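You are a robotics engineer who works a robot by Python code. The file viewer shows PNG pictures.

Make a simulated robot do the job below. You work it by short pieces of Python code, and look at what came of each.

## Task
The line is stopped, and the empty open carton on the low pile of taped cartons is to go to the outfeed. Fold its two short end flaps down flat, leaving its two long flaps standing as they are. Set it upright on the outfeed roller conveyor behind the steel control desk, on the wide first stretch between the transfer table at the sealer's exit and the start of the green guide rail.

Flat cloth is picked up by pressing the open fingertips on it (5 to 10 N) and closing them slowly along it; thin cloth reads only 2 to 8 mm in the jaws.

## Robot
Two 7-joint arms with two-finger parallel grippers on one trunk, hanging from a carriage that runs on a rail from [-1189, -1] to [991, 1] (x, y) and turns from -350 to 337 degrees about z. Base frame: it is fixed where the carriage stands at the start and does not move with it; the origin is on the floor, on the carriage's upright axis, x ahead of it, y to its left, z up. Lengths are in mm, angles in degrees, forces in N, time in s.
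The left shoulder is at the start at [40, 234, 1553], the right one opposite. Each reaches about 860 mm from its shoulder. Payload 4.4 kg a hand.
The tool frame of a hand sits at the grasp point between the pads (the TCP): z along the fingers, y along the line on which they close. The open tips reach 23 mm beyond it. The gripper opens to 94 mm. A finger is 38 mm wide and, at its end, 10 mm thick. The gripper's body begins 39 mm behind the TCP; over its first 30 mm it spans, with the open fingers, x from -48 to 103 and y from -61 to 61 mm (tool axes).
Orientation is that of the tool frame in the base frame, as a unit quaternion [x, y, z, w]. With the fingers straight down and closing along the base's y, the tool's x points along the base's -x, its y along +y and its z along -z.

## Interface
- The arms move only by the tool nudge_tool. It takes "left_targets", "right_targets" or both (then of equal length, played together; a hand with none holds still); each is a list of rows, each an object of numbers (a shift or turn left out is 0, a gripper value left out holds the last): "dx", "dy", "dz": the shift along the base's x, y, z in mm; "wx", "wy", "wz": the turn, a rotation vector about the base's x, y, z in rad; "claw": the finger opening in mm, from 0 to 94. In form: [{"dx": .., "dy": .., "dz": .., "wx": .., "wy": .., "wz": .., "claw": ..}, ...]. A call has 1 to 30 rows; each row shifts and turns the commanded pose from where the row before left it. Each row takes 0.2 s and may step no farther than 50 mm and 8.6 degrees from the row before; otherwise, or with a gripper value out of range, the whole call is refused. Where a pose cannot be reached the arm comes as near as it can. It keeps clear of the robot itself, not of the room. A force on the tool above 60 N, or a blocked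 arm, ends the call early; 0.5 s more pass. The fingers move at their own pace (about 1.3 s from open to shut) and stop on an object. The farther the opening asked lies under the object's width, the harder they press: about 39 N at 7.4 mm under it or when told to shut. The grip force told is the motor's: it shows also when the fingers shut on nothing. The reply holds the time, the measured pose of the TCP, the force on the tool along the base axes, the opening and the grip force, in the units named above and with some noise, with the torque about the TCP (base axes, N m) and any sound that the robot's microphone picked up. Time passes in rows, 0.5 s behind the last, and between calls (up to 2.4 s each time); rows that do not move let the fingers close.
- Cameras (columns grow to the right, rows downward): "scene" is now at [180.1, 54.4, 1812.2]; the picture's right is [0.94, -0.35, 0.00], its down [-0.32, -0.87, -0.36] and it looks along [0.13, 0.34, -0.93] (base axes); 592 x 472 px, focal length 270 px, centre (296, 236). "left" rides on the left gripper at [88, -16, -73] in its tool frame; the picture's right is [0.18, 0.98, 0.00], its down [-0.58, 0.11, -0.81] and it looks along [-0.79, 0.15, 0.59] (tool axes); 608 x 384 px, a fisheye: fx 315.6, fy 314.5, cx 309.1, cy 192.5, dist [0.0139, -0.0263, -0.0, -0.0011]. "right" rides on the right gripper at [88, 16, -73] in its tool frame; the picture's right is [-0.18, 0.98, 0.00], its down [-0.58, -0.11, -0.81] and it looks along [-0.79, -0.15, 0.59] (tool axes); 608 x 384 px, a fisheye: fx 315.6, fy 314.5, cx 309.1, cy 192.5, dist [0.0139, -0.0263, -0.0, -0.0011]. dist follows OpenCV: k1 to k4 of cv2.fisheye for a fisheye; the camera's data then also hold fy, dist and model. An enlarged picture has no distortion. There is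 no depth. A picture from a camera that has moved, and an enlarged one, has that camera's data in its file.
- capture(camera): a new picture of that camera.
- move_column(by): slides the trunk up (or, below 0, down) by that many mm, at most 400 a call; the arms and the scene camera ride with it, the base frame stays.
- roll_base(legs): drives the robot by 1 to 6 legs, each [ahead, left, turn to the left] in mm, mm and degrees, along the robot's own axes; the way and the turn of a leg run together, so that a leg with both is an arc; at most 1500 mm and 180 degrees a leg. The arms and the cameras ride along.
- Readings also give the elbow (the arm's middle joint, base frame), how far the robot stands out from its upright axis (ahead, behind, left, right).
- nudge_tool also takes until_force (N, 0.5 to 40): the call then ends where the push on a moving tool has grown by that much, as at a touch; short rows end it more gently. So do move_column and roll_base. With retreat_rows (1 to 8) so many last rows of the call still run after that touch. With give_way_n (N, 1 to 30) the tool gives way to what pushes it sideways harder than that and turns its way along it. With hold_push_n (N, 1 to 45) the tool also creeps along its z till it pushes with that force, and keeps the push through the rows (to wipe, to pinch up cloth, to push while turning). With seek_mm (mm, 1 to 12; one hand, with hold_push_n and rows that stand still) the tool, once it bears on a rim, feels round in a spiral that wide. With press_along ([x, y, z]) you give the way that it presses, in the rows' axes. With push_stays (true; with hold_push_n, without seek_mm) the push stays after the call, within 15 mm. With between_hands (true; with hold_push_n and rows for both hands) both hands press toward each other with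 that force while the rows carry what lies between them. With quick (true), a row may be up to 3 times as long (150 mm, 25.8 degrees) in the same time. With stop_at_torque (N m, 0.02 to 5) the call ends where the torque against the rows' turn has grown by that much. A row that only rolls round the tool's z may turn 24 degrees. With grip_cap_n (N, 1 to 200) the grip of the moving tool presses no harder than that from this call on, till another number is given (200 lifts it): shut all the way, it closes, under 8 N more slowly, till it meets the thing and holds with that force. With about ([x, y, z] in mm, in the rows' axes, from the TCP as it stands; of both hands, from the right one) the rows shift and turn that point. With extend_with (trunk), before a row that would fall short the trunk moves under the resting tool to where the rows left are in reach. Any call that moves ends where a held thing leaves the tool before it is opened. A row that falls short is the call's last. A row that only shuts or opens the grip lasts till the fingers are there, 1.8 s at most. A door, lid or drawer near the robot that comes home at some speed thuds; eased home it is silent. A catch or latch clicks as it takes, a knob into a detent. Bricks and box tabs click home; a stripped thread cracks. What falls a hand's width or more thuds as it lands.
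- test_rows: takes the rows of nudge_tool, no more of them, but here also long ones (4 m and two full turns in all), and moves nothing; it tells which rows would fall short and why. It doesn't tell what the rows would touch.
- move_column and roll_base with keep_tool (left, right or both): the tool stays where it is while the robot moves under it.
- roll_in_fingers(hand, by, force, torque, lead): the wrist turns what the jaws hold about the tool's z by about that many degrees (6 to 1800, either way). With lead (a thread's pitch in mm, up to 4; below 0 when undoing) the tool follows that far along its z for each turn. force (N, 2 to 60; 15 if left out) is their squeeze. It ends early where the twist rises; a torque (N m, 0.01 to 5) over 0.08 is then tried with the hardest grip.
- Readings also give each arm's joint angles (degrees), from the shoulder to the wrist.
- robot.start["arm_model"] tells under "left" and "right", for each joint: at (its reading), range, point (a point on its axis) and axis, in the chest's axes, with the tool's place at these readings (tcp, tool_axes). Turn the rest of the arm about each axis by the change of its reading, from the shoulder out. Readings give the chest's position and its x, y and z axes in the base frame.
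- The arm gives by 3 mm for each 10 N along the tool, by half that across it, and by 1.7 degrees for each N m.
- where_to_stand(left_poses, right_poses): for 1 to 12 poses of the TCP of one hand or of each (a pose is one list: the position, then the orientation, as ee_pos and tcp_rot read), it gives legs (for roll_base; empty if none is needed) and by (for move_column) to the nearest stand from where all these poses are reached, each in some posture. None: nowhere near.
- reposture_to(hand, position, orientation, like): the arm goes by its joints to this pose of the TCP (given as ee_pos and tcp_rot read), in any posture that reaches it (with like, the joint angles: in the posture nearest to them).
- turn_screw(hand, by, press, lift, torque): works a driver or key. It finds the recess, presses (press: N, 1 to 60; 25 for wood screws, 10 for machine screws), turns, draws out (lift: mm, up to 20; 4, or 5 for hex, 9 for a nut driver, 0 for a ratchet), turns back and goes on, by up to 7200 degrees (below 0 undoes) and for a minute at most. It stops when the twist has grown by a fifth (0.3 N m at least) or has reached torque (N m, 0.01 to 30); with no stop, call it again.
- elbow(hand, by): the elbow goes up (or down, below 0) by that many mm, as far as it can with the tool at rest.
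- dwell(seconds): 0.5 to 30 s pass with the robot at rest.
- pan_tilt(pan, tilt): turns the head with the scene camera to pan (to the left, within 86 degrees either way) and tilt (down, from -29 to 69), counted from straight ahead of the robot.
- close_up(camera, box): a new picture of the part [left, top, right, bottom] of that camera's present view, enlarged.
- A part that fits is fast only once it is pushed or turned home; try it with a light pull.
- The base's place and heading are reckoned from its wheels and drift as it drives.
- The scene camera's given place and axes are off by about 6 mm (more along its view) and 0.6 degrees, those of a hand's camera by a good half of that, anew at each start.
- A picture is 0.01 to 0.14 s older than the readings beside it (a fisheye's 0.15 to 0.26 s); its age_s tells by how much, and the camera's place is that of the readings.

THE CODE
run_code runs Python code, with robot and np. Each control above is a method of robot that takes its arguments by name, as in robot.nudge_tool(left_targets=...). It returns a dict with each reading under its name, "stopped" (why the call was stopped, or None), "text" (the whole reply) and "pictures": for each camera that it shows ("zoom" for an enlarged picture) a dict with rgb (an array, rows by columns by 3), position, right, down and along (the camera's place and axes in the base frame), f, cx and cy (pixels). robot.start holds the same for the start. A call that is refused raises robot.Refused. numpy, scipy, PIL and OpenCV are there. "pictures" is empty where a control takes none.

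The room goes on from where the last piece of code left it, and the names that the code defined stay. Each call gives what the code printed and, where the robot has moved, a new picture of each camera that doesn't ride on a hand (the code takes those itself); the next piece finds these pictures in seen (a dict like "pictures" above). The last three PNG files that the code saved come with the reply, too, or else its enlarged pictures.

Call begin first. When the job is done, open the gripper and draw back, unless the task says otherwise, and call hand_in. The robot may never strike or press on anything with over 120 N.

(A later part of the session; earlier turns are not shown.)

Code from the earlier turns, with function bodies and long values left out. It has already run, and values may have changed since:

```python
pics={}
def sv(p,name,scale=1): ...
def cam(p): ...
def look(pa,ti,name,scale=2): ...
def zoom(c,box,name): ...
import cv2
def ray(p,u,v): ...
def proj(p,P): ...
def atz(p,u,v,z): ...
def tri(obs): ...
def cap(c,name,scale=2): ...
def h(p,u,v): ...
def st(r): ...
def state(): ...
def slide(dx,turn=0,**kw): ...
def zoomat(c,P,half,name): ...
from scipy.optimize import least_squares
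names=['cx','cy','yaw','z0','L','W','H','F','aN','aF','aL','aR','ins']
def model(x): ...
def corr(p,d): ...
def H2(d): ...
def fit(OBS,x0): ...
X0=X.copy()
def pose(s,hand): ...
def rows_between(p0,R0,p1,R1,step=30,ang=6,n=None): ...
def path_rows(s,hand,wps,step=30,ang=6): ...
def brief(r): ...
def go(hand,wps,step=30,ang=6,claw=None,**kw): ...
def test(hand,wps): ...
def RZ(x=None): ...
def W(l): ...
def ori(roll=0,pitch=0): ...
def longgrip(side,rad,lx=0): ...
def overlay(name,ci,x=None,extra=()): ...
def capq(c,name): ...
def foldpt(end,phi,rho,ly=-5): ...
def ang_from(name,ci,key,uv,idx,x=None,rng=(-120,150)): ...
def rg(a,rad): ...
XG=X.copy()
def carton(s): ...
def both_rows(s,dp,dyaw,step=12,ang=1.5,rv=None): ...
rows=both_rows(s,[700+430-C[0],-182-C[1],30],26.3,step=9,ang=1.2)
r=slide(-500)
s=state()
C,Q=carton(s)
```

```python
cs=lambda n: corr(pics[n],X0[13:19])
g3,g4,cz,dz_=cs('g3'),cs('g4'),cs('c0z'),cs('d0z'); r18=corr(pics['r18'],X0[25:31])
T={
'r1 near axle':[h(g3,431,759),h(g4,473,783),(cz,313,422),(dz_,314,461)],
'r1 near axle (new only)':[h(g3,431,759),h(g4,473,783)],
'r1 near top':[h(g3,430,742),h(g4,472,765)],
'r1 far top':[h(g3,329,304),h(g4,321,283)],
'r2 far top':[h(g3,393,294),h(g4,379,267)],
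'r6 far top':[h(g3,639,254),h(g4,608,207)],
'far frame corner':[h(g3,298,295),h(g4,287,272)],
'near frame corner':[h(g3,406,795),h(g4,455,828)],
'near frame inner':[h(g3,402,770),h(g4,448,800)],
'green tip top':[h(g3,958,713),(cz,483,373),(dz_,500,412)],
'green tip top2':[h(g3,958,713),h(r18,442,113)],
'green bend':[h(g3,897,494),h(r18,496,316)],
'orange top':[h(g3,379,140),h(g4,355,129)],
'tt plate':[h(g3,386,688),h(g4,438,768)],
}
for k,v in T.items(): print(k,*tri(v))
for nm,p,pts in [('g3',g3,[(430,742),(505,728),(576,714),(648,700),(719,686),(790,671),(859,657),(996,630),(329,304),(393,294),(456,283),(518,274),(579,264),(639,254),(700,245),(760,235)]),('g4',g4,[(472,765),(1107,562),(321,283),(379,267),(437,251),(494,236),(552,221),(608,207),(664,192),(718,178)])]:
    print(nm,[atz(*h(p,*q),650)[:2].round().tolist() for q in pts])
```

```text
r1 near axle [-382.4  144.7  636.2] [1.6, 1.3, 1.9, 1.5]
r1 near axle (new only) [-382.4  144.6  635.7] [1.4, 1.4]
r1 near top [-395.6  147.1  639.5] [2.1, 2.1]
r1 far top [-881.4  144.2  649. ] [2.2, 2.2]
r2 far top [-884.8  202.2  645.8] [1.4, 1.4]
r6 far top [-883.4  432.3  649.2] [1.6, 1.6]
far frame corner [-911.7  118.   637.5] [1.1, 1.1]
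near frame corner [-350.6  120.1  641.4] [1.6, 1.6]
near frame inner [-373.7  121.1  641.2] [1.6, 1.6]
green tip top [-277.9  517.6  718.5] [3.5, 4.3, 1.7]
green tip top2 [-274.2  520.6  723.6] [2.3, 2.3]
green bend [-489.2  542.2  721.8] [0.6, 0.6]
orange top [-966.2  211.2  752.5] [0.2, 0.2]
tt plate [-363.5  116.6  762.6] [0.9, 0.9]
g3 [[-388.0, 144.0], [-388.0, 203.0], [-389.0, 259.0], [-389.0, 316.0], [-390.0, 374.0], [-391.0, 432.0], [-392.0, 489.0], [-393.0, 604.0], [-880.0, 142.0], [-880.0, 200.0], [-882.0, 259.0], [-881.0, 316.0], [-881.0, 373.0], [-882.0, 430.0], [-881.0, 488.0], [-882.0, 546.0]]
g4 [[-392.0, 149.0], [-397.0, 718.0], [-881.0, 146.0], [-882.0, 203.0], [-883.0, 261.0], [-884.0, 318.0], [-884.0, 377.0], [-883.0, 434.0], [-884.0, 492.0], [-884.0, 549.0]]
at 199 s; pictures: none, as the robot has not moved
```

```python
r=slide(-483); brief(r)
s=robot.dwell(seconds=1); C,Q=carton(s); print(C,Q.as_euler('xyz',degrees=True))
yaw=Q.as_euler('xyz',degrees=True)[2]%360
r=robot.nudge_tool(**both_rows(s,[-637-C[0],317-C[1],0],180-yaw,step=4,ang=.5))
s=robot.dwell(seconds=1); C,Q=carton(s); print(C,Q.as_euler('xyz',degrees=True),s['left_mean force'],s['right_mean force'])
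r=robot.move_column(by=-(C[2]-690),until_force=6); brief(r)
s=state(); C,Q=carton(s); print(C,Q.as_euler('xyz',degrees=True))
robot.pan_tilt(pan=-20,tilt=69)
zoomat('scene',[-637,317,720],150,'g5')
capq('right','r19'); capq('left','l7')
```

```text
t 202.7 stopped None
  left [-627.0, 171.0, 1074.1] [0.998, 0.023, -0.001, -0.06] F [-0.1, -1.5, -1.3] M [-0.07, -0.01, -0.03] w 2.5 39.5 elb [-436.5, -110.8, 1271.3] q [8.2, -9.5, -35.0, 77.1, 0.9, -83.5, 56.3]
  right [-638.7, 448.3, 1074.7] [0.994, 0.022, 0.0, 0.103] F [0.0, 0.1, -2.2] M [0.08, 0.0, 0.04] w 2.5 38.7 elb [-362.3, 513.9, 1403.1] q [39.6, 41.7, -72.8, 69.3, 73.9, -59.5, 2.4]
[-634.88954274  305.06538617  796.23330641] [ 4.25917735e-02 -1.82723075e-03 -1.77924842e+02]
[-635.92109009  317.03554353  796.78474559] [ 1.53294721e-01  9.72112744e-02 -1.79888558e+02] [0.29, 0.51, -1.66] [-0.06, -0.54, -1.23]
t 213.4 stopped None
  left [-636.1, 183.3, 967.2] [0.998, 0.007, 0.0, -0.061] F [0.1, 0.2, -1.3] M [0.03, 0.01, 0.09] w 2.5 38.6 elb [-459.7, -106.1, 1167.1] q [11.8, -8.7, -38.4, 73.6, 4.4, -82.3, 57.5]
  right [-638.2, 460.9, 967.7] [0.995, 0.006, -0.002, 0.104] F [0.8, -0.3, -1.9] M [-0.02, -0.03, -0.01] w 2.5 39.0 elb [-363.1, 515.7, 1300.1] q [39.4, 42.2, -72.2, 68.0, 74.9, -59.0, 2.0]
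[-637.26108224  316.86237219  689.66644065] [ 9.61866753e-02  3.73418346e-02 -1.79771025e+02]
at 215 s; pictures: scene, g5.png, r19.png, l7.png
```

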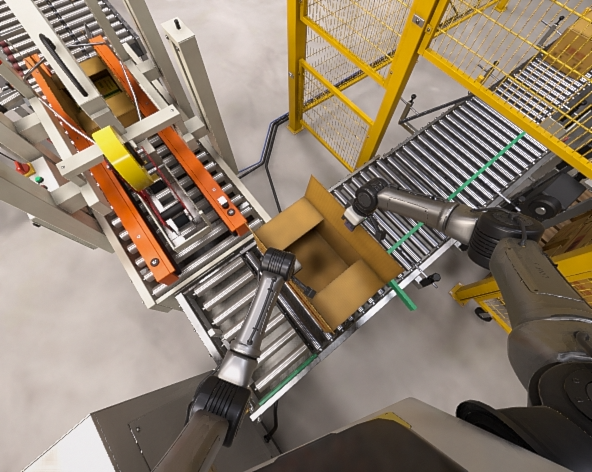

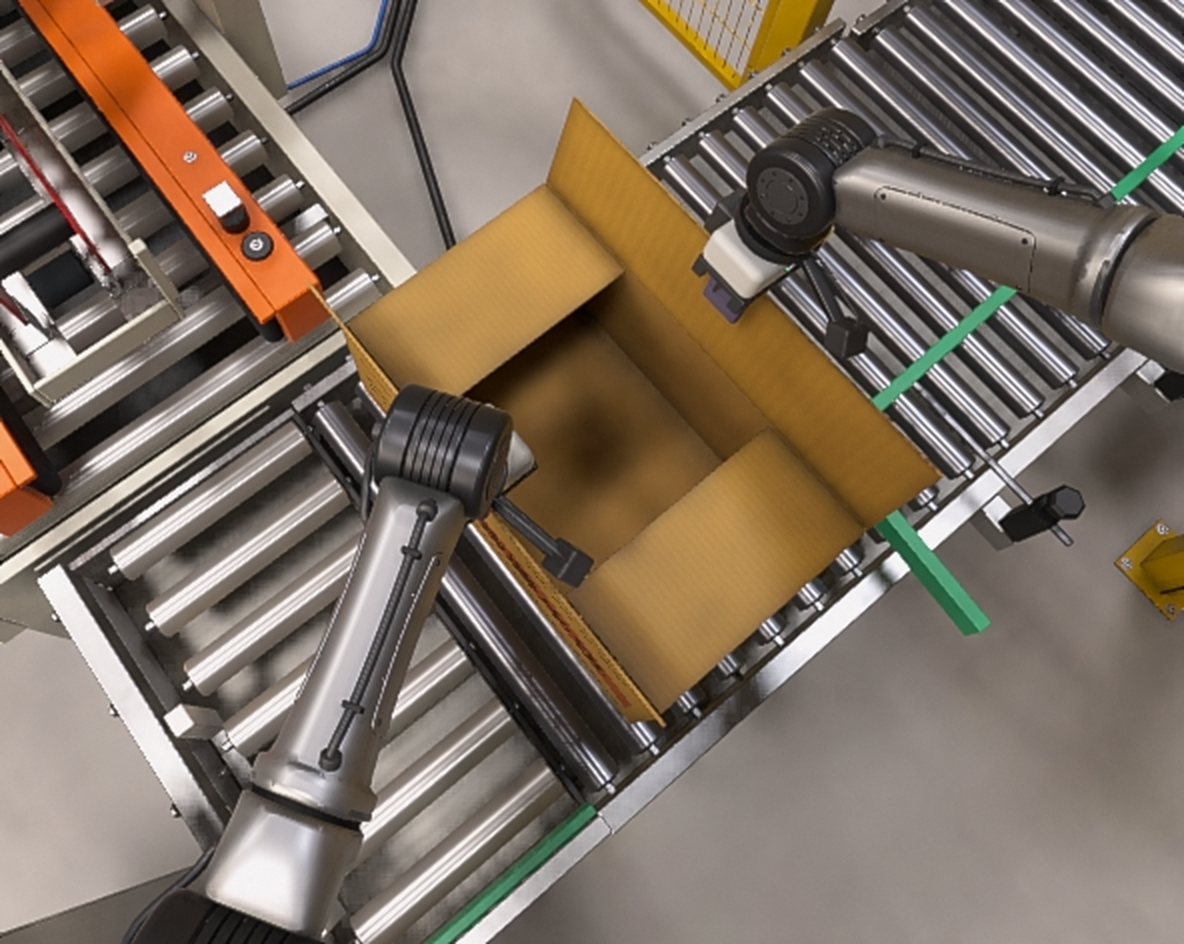

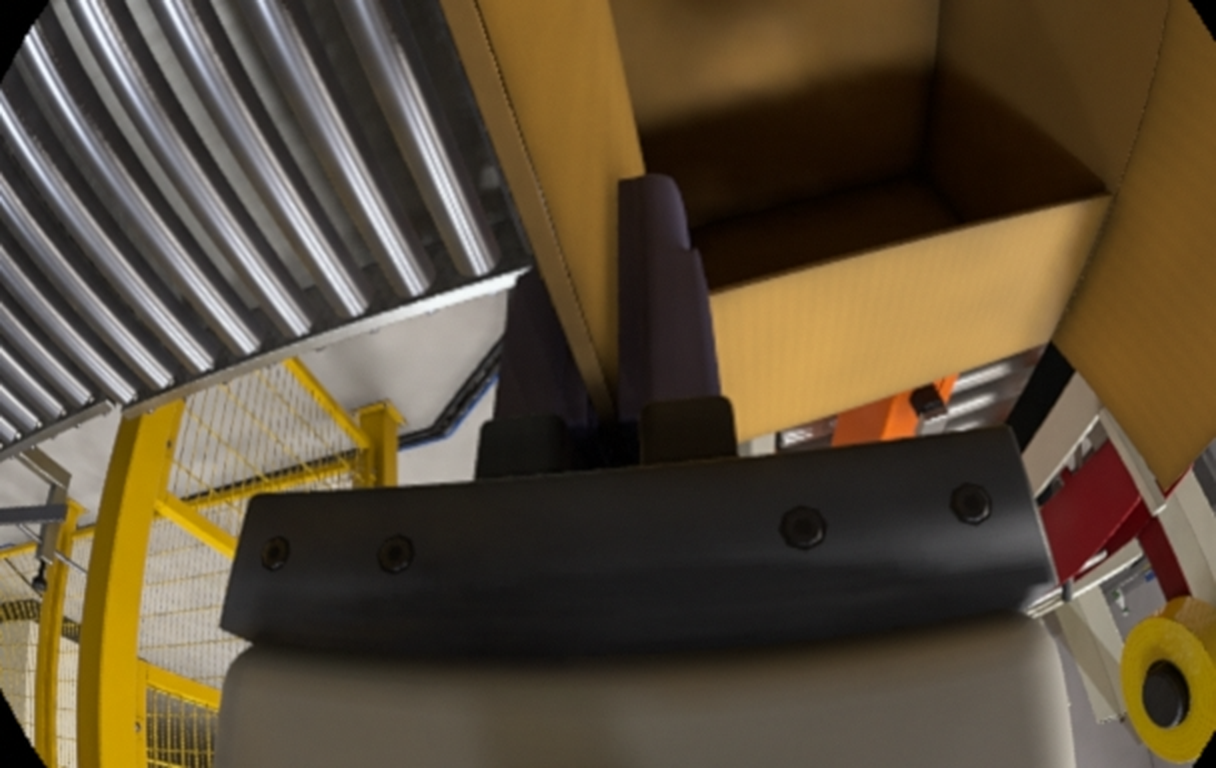

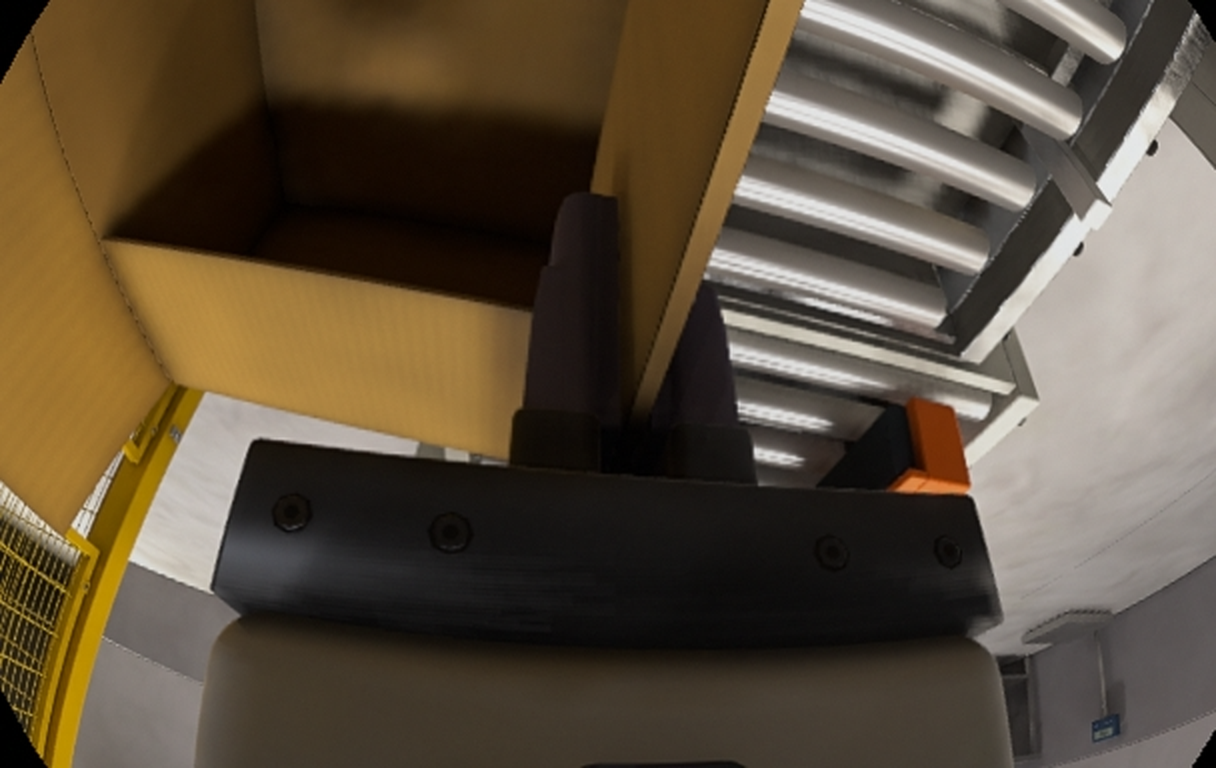

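```python
r=robot.move_column(by=-25,until_force=3); print(r['stopped'])
for i in range(14):
    s=robot.dwell(seconds=1); C,Q=carton(s); fz=s['left_mean force'][2]+s['right_mean force'][2]
    print(C.round(1),s['left_mean force'],s['right_mean force'],round(fz,2),s.get('heard'))
    if fz>-1.0: break
    r=robot.move_column(by=-2,until_force=3)
    if r['stopped']: print(r['stopped'],r.get('heard'))
```

```text
None
[-636.4  317.1  664.7] [-0.36, 0.71, -1.66] [0.31, -0.65, -1.81] -3.47 None
[-636.4  316.7  663.8] [-0.49, 0.88, -1.51] [1.1, -0.62, -1.47] -2.98 None
[-636.8  316.5  660.4] [-0.67, -0.02, -1.28] [0.84, -0.44, -1.3] -2.58 None
[-636.1  316.5  659.2] [-0.41, 0.92, -1.46] [0.48, -0.92, -1.78] -3.24 None
[-636.7  316.6  657.3] [-0.19, 0.18, -1.12] [0.36, -0.3, -1.62] -2.74 None
[-636.3  316.5  654.1] [-0.47, 0.28, -1.5] [0.49, -0.51, -1.5] -3.0 None
[-636.   316.7  652.9] [-0.26, 0.27, -1.59] [0.74, -0.61, -1.52] -3.11 None
the force on the tool changed by as much as was asked; the commanded pose is now the measured one None
[-636.2  316.   652.2] [-0.01, 0.25, 0.23] [0.56, -0.28, -1.23] -1.0 None
the force on the tool changed by as much as was asked; the commanded pose is now the measured one None
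[-636.4  316.1  652.2] [-0.3, 0.11, -0.01] [0.55, -0.47, -1.6] -1.61 None
the force on the tool changed by as much as was asked; the commanded pose is now the measured one None
[-636.4  316.4  652. ] [-0.24, 0.14, 0.23] [0.27, -0.18, 0.17] 0.4 None
at 235 s; pictures: scene
```

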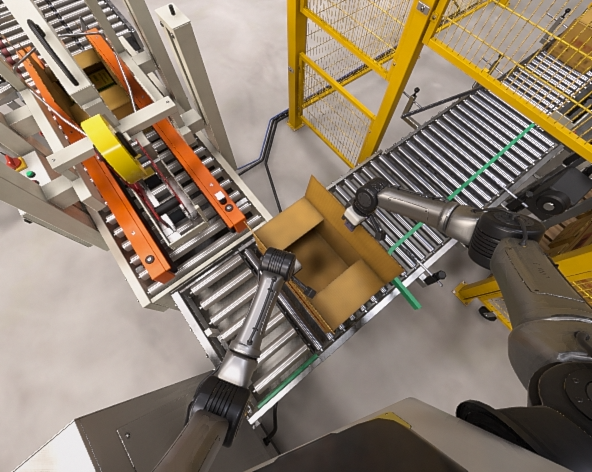

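```python
rw=[{'claw':14},{},{},{},{}]
r=robot.nudge_tool(left_targets=rw,right_targets=rw); brief(r)
robot.dwell(seconds=1.5)
rw=[{'claw':45},{},{},{},{}]
r=robot.nudge_tool(left_targets=rw,right_targets=rw); brief(r)
robot.dwell(seconds=2)
capq('right','r20'); capq('left','l8')
```

```text
t 236.6 stopped None
  left [-635.0, 183.1, 929.9] [0.998, 0.006, 0.0, -0.06] F [0.9, -0.9, -0.2] M [-0.03, 0.01, -0.03] w 13.4 0.1 elb [-460.3, -107.8, 1130.1] q [11.7, -8.6, -38.5, 74.0, 4.5, -82.8, 57.5]
  right [-637.6, 459.8, 930.2] [0.995, 0.005, -0.002, 0.103] F [-0.1, 0.0, -0.1] M [0.02, 0.01, 0.0] w 13.6 0.1 elb [-359.8, 516.1, 1263.0] q [39.3, 42.4, -72.1, 68.4, 74.7, -59.2, 2.4]
  left_mean force [-0.06, -0.07, -0.04]
  right_mean force [-0.08, 0.11, 0.2]
t 239.9 stopped None
  left [-635.0, 183.2, 929.9] [0.998, 0.006, 0.0, -0.06] F [-0.2, 0.2, -0.1] M [-0.02, -0.01, 0.0] w 45.4 0.0 elb [-460.3, -107.8, 1130.1] q [11.7, -8.6, -38.5, 74.0, 4.5, -82.8, 57.5]
  right [-637.6, 459.8, 930.2] [0.995, 0.005, -0.002, 0.103] F [0.0, 1.3, -0.3] M [-0.02, -0.02, 0.0] w 45.5 0.0 elb [-359.8, 516.1, 1263.0] q [39.3, 42.4, -72.1, 68.4, 74.7, -59.2, 2.4]
  left_mean force [-0.02, 0.01, -0.03]
  right_mean force [-0.11, -0.03, 0.01]
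at 242 s; pictures: scene, r20.png, l8.png
```

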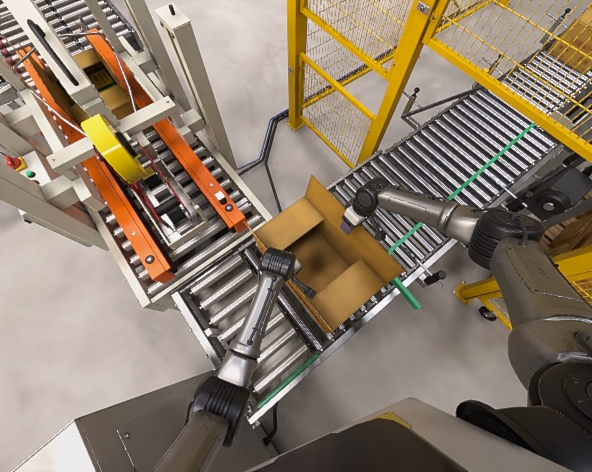

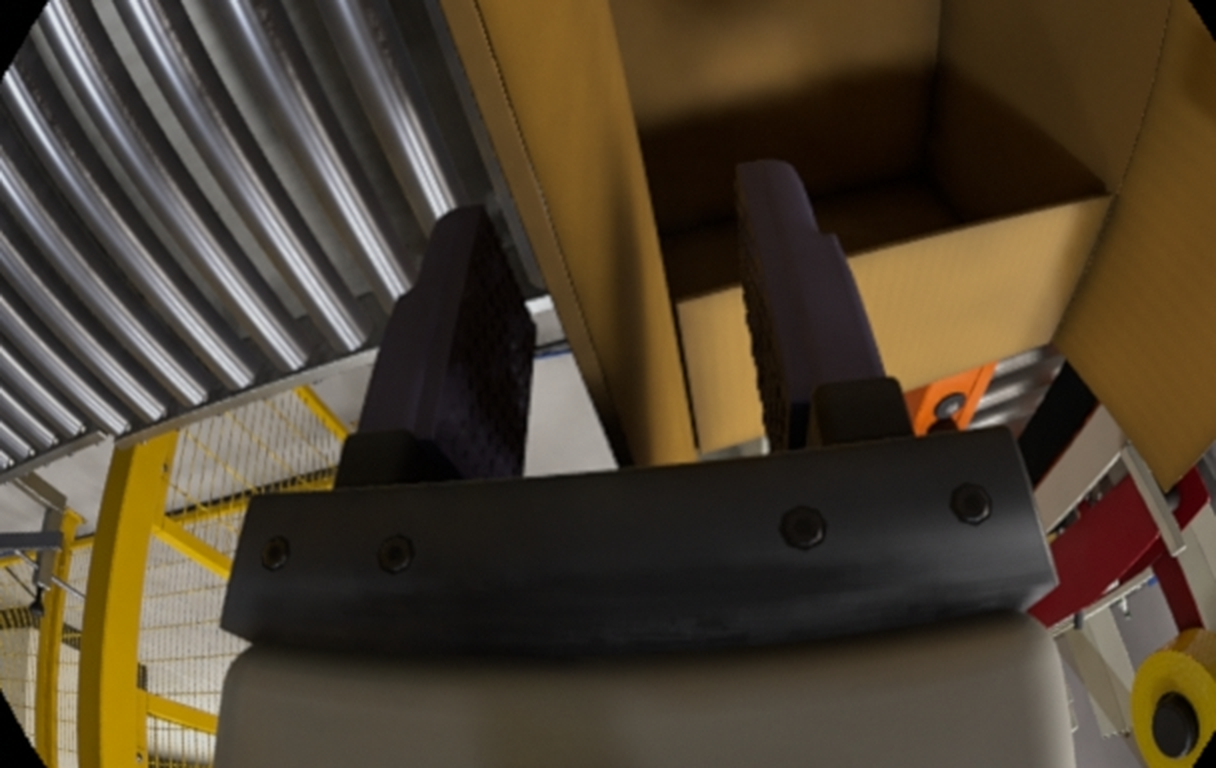

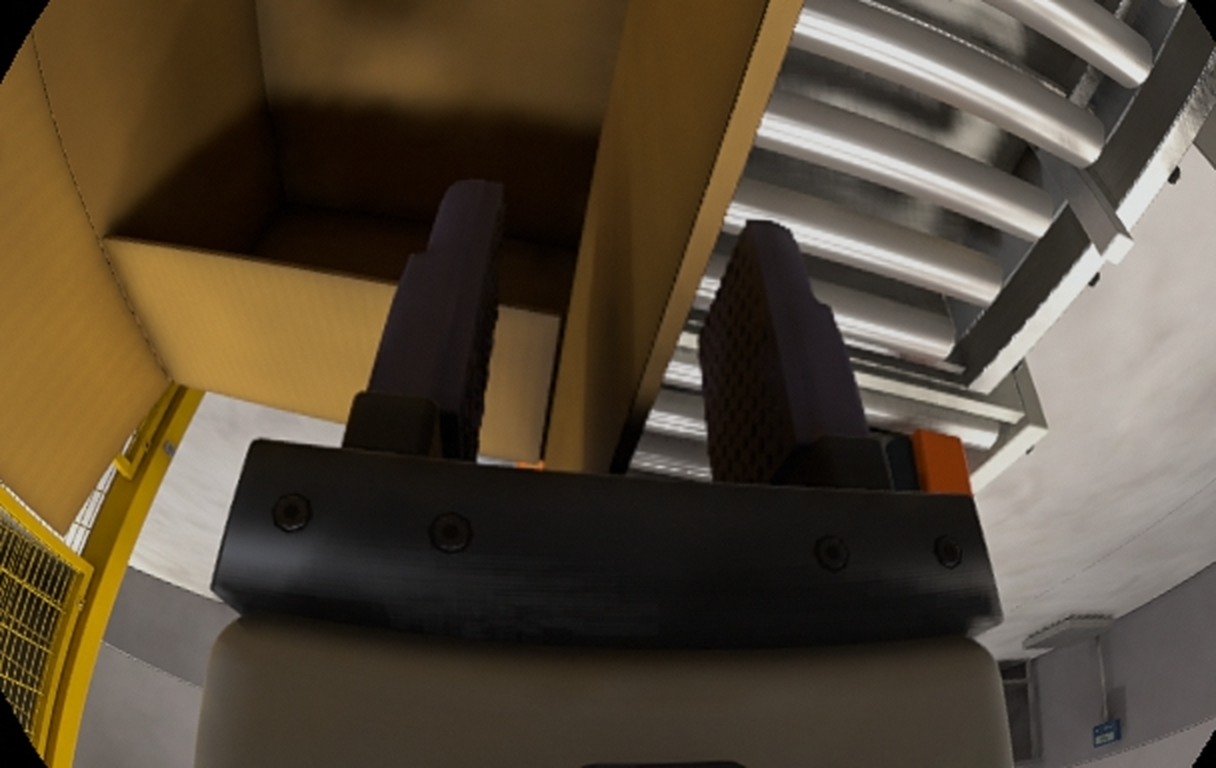

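```python
s=state(); Cf,Qf=carton(s); rows={}
for hd in ('left','right'):
    p,Q=pose(s,hd); rows[hd+'_targets']=rows_between(p,Q,p+Q.apply([0,0,-75]),Q,n=8)
r=robot.nudge_tool(**rows); print(r['stopped'])
r=robot.move_column(by=130); print(r['stopped'])
r=robot.nudge_tool(left_targets=[{'dy':-25,'dx':5,'claw':94}]*6,right_targets=[{'dy':20,'dx':25,'claw':94}]*6); brief(r)
XF=XG.copy(); XF[0],XF[1],XF[3]=Cf; XF[2]=Qf.as_euler('xyz',degrees=True)[2]; XF[8]=XF[9]=-89; XF[10]=7.4; XF[11]=13.1
zoomat('scene',[-637,317,780],115,'h0')
r=slide(450); brief(r)
robot.pan_tilt(pan=-5,tilt=58)
zoomat('scene',[-637,317,760],100,'h1')
```

```text
None
None
t 248.4 stopped None
  left [-606.4, 22.7, 1132.9] [0.998, 0.006, -0.001, -0.062] F [0.1, 0.4, -0.7] M [0.0, -0.02, 0.0] w 93.8 0.1 elb [-405.5, -249.9, 1240.5] q [-3.5, 8.8, -32.0, 112.7, 10.1, -99.3, 53.5]
  right [-487.5, 596.9, 1136.5] [0.995, 0.006, -0.002, 0.103] F [-0.4, 0.1, 0.7] M [-0.01, 0.0, -0.02] w 94.1 0.1 elb [-224.7, 589.7, 1482.9] q [31.2, 70.0, -67.2, 84.3, 87.4, -56.6, -11.1]
t 251.9 stopped None
  left [-159.9, 22.6, 1131.0] [0.998, 0.006, -0.001, -0.061] F [-0.4, 0.1, -0.3] M [-0.01, 0.02, -0.03] w 93.8 0.0 elb [38.6, -246.3, 1237.7] q [-3.5, 8.8, -32.1, 112.7, 10.0, -99.4, 53.6]
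  right [-42.0, 596.8, 1136.0] [0.995, 0.006, -0.001, 0.102] F [-0.5, -0.4, -0.4] M [0.01, -0.01, 0.0] w 94.1 0.1 elb [219.2, 592.1, 1488.0] q [31.2, 70.0, -67.2, 84.3, 87.4, -56.6, -11.0]
at 253 s; pictures: scene, h0.png, h1.png
```

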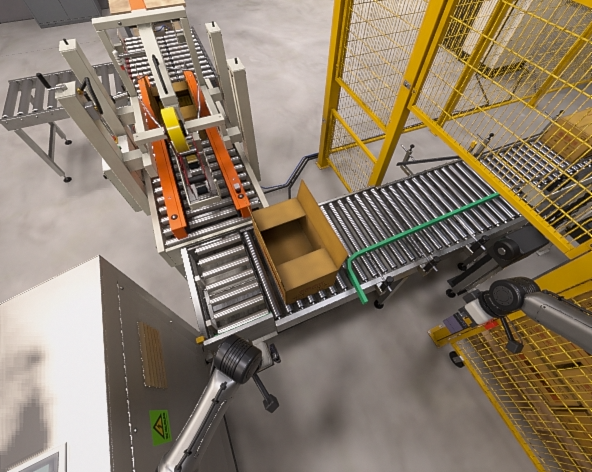

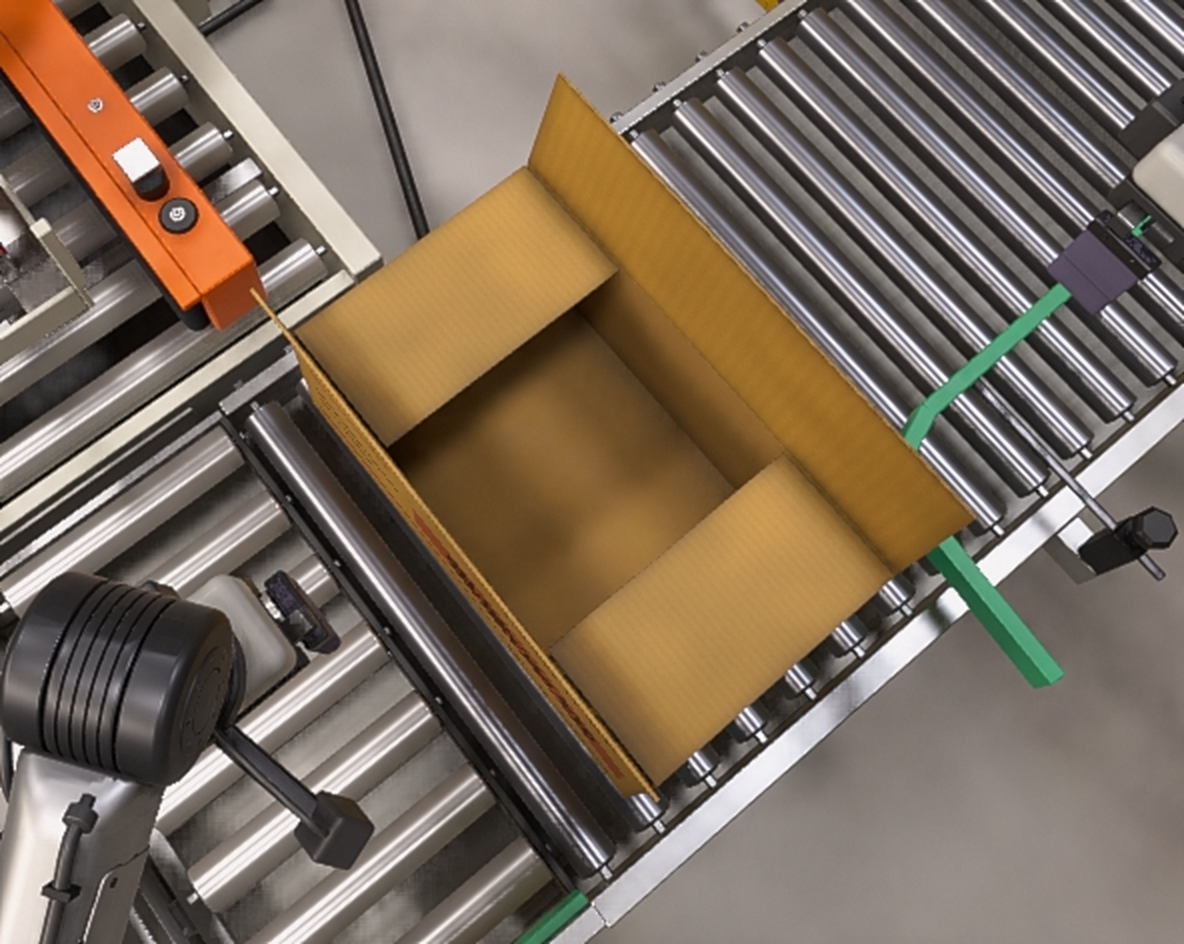

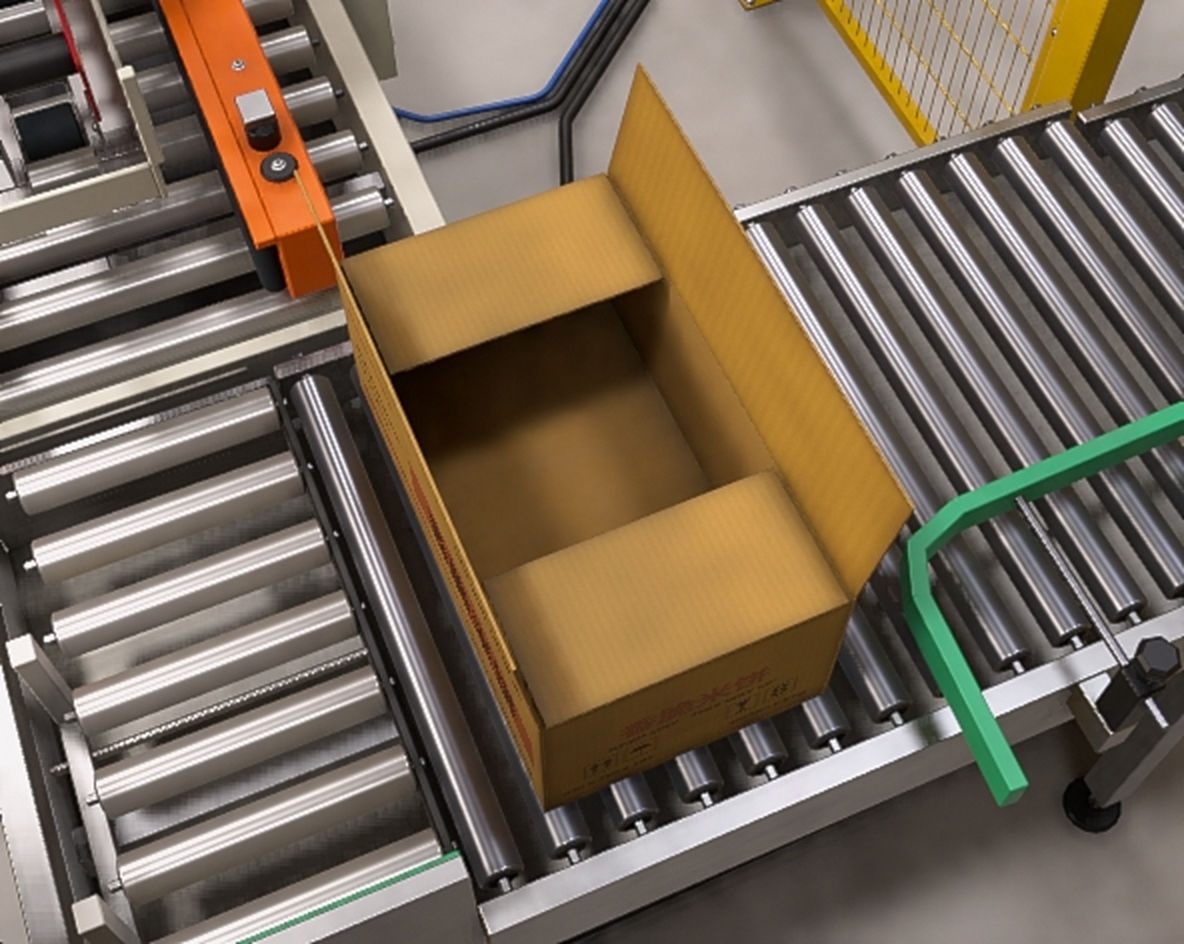

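```python
OB=[('h0',H2({'LLf':(252,290),'RLf':(560,74),'RLn':(973,520),'LLn':(659,798),'fcR':(528,166),'fcL':(293,331),'ffL':(389,446),'ffR':(616,271),'nfR':(781,456),'nfL':(550,652),'ncR':(894,574)})),
('h1',H2({'LLf':(297,172),'RLf':(640,63),'RLn':(912,508),'LLn':(514,669),'fcR':(607,174),'fcL':(342,261),'ffL':(394,373),'ffR':(662,278),'nfR':(773,469),'nfL':(483,580),'ncR':(851,600),'ncL':(542,728),'nbL':(545,809),'nbR':(824,693)}))]
idx=[0,1,2,3,8,9,10,11]
def res(v):
    x=XF.copy(); x[idx]=v[:8]; x[12]=3; P=model(x); out=[]
    for i,(nm,ob) in enumerate(OB):
        q=corr(pics[nm],X0[13:19]+v[8+6*i:14+6*i]); ks=list(ob)
        out+=list((proj(q,[P[k] for k in ks])-np.array([ob[k] for k in ks])).ravel())
        out+=list(v[8+6*i:14+6*i]/np.array([2,2,2,.2,.2,.2]))
    return np.array(out)
so=least_squares(res,np.r_[XF[idx],np.zeros(12)],loss='soft_l1')
print({names[i]:round(float(v),1) for i,v in zip(idx,so.x)},np.sqrt(np.mean(so.fun**2)))
robot.dwell(seconds=10)
zoomat('scene',[-637,317,760],100,'h2')
print(np.abs(cv2.GaussianBlur(pics['h2']['rgb'],(5,5),0).astype(int)-cv2.GaussianBlur(pics['h1']['rgb'],(5,5),0)).mean())
```

```text
{'cx': -637.5, 'cy': 317.9, 'yaw': -179.2, 'z0': 655.5, 'aN': -91.8, 'aF': -89.5, 'aL': 7.5, 'aR': 12.0} 0.8967653145969624
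1.008621306688044
at 263 s; pictures: scene, h2.png
```

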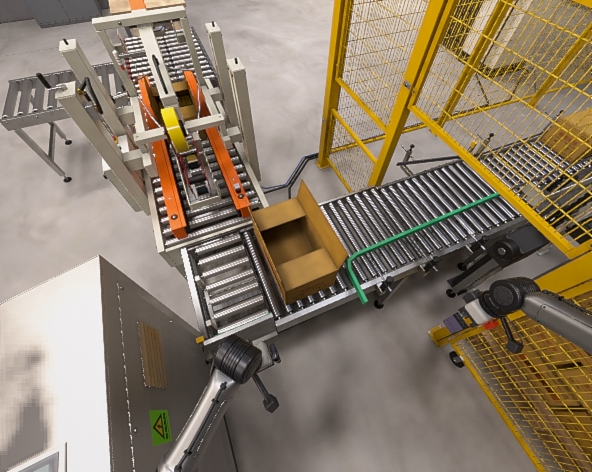

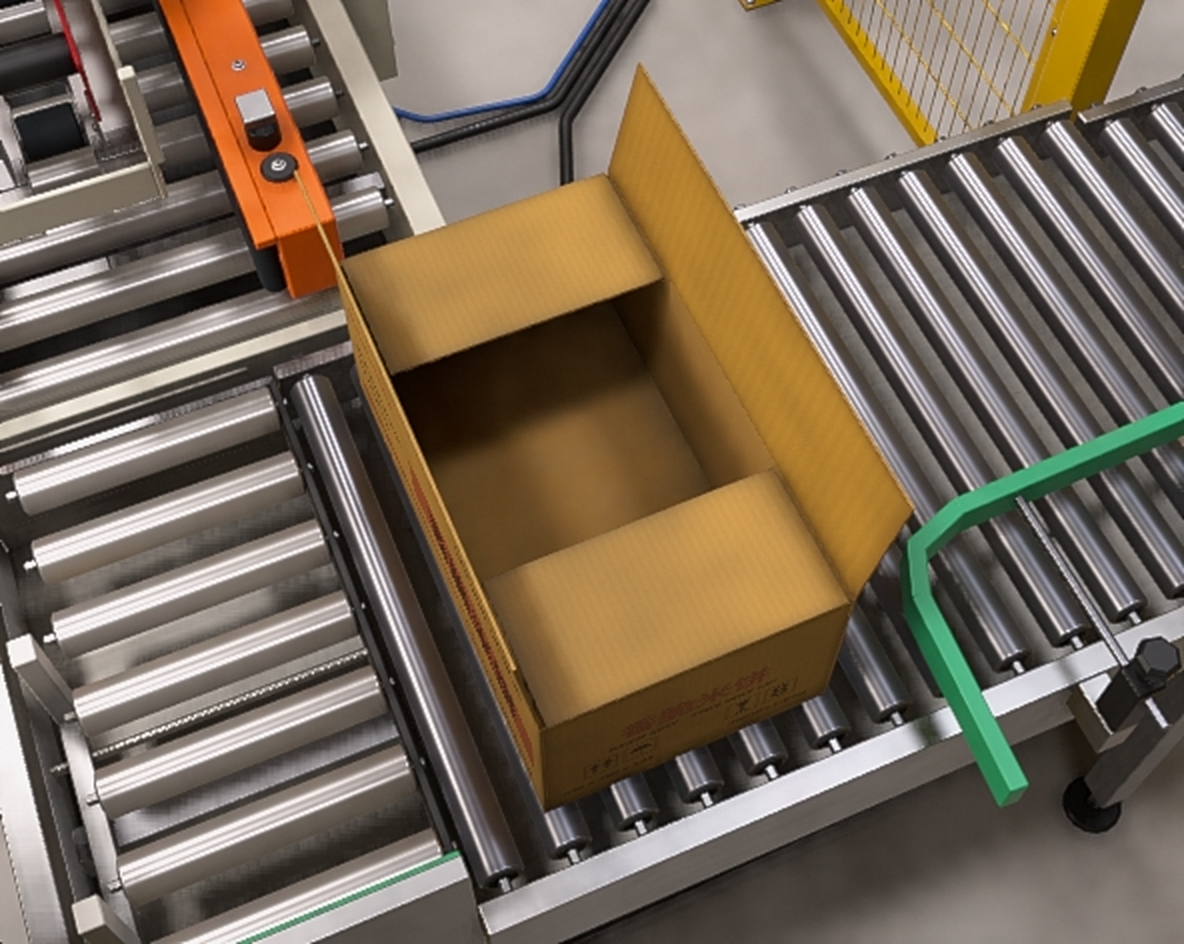

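Request:
hand_in()

```text
Handed in.
```

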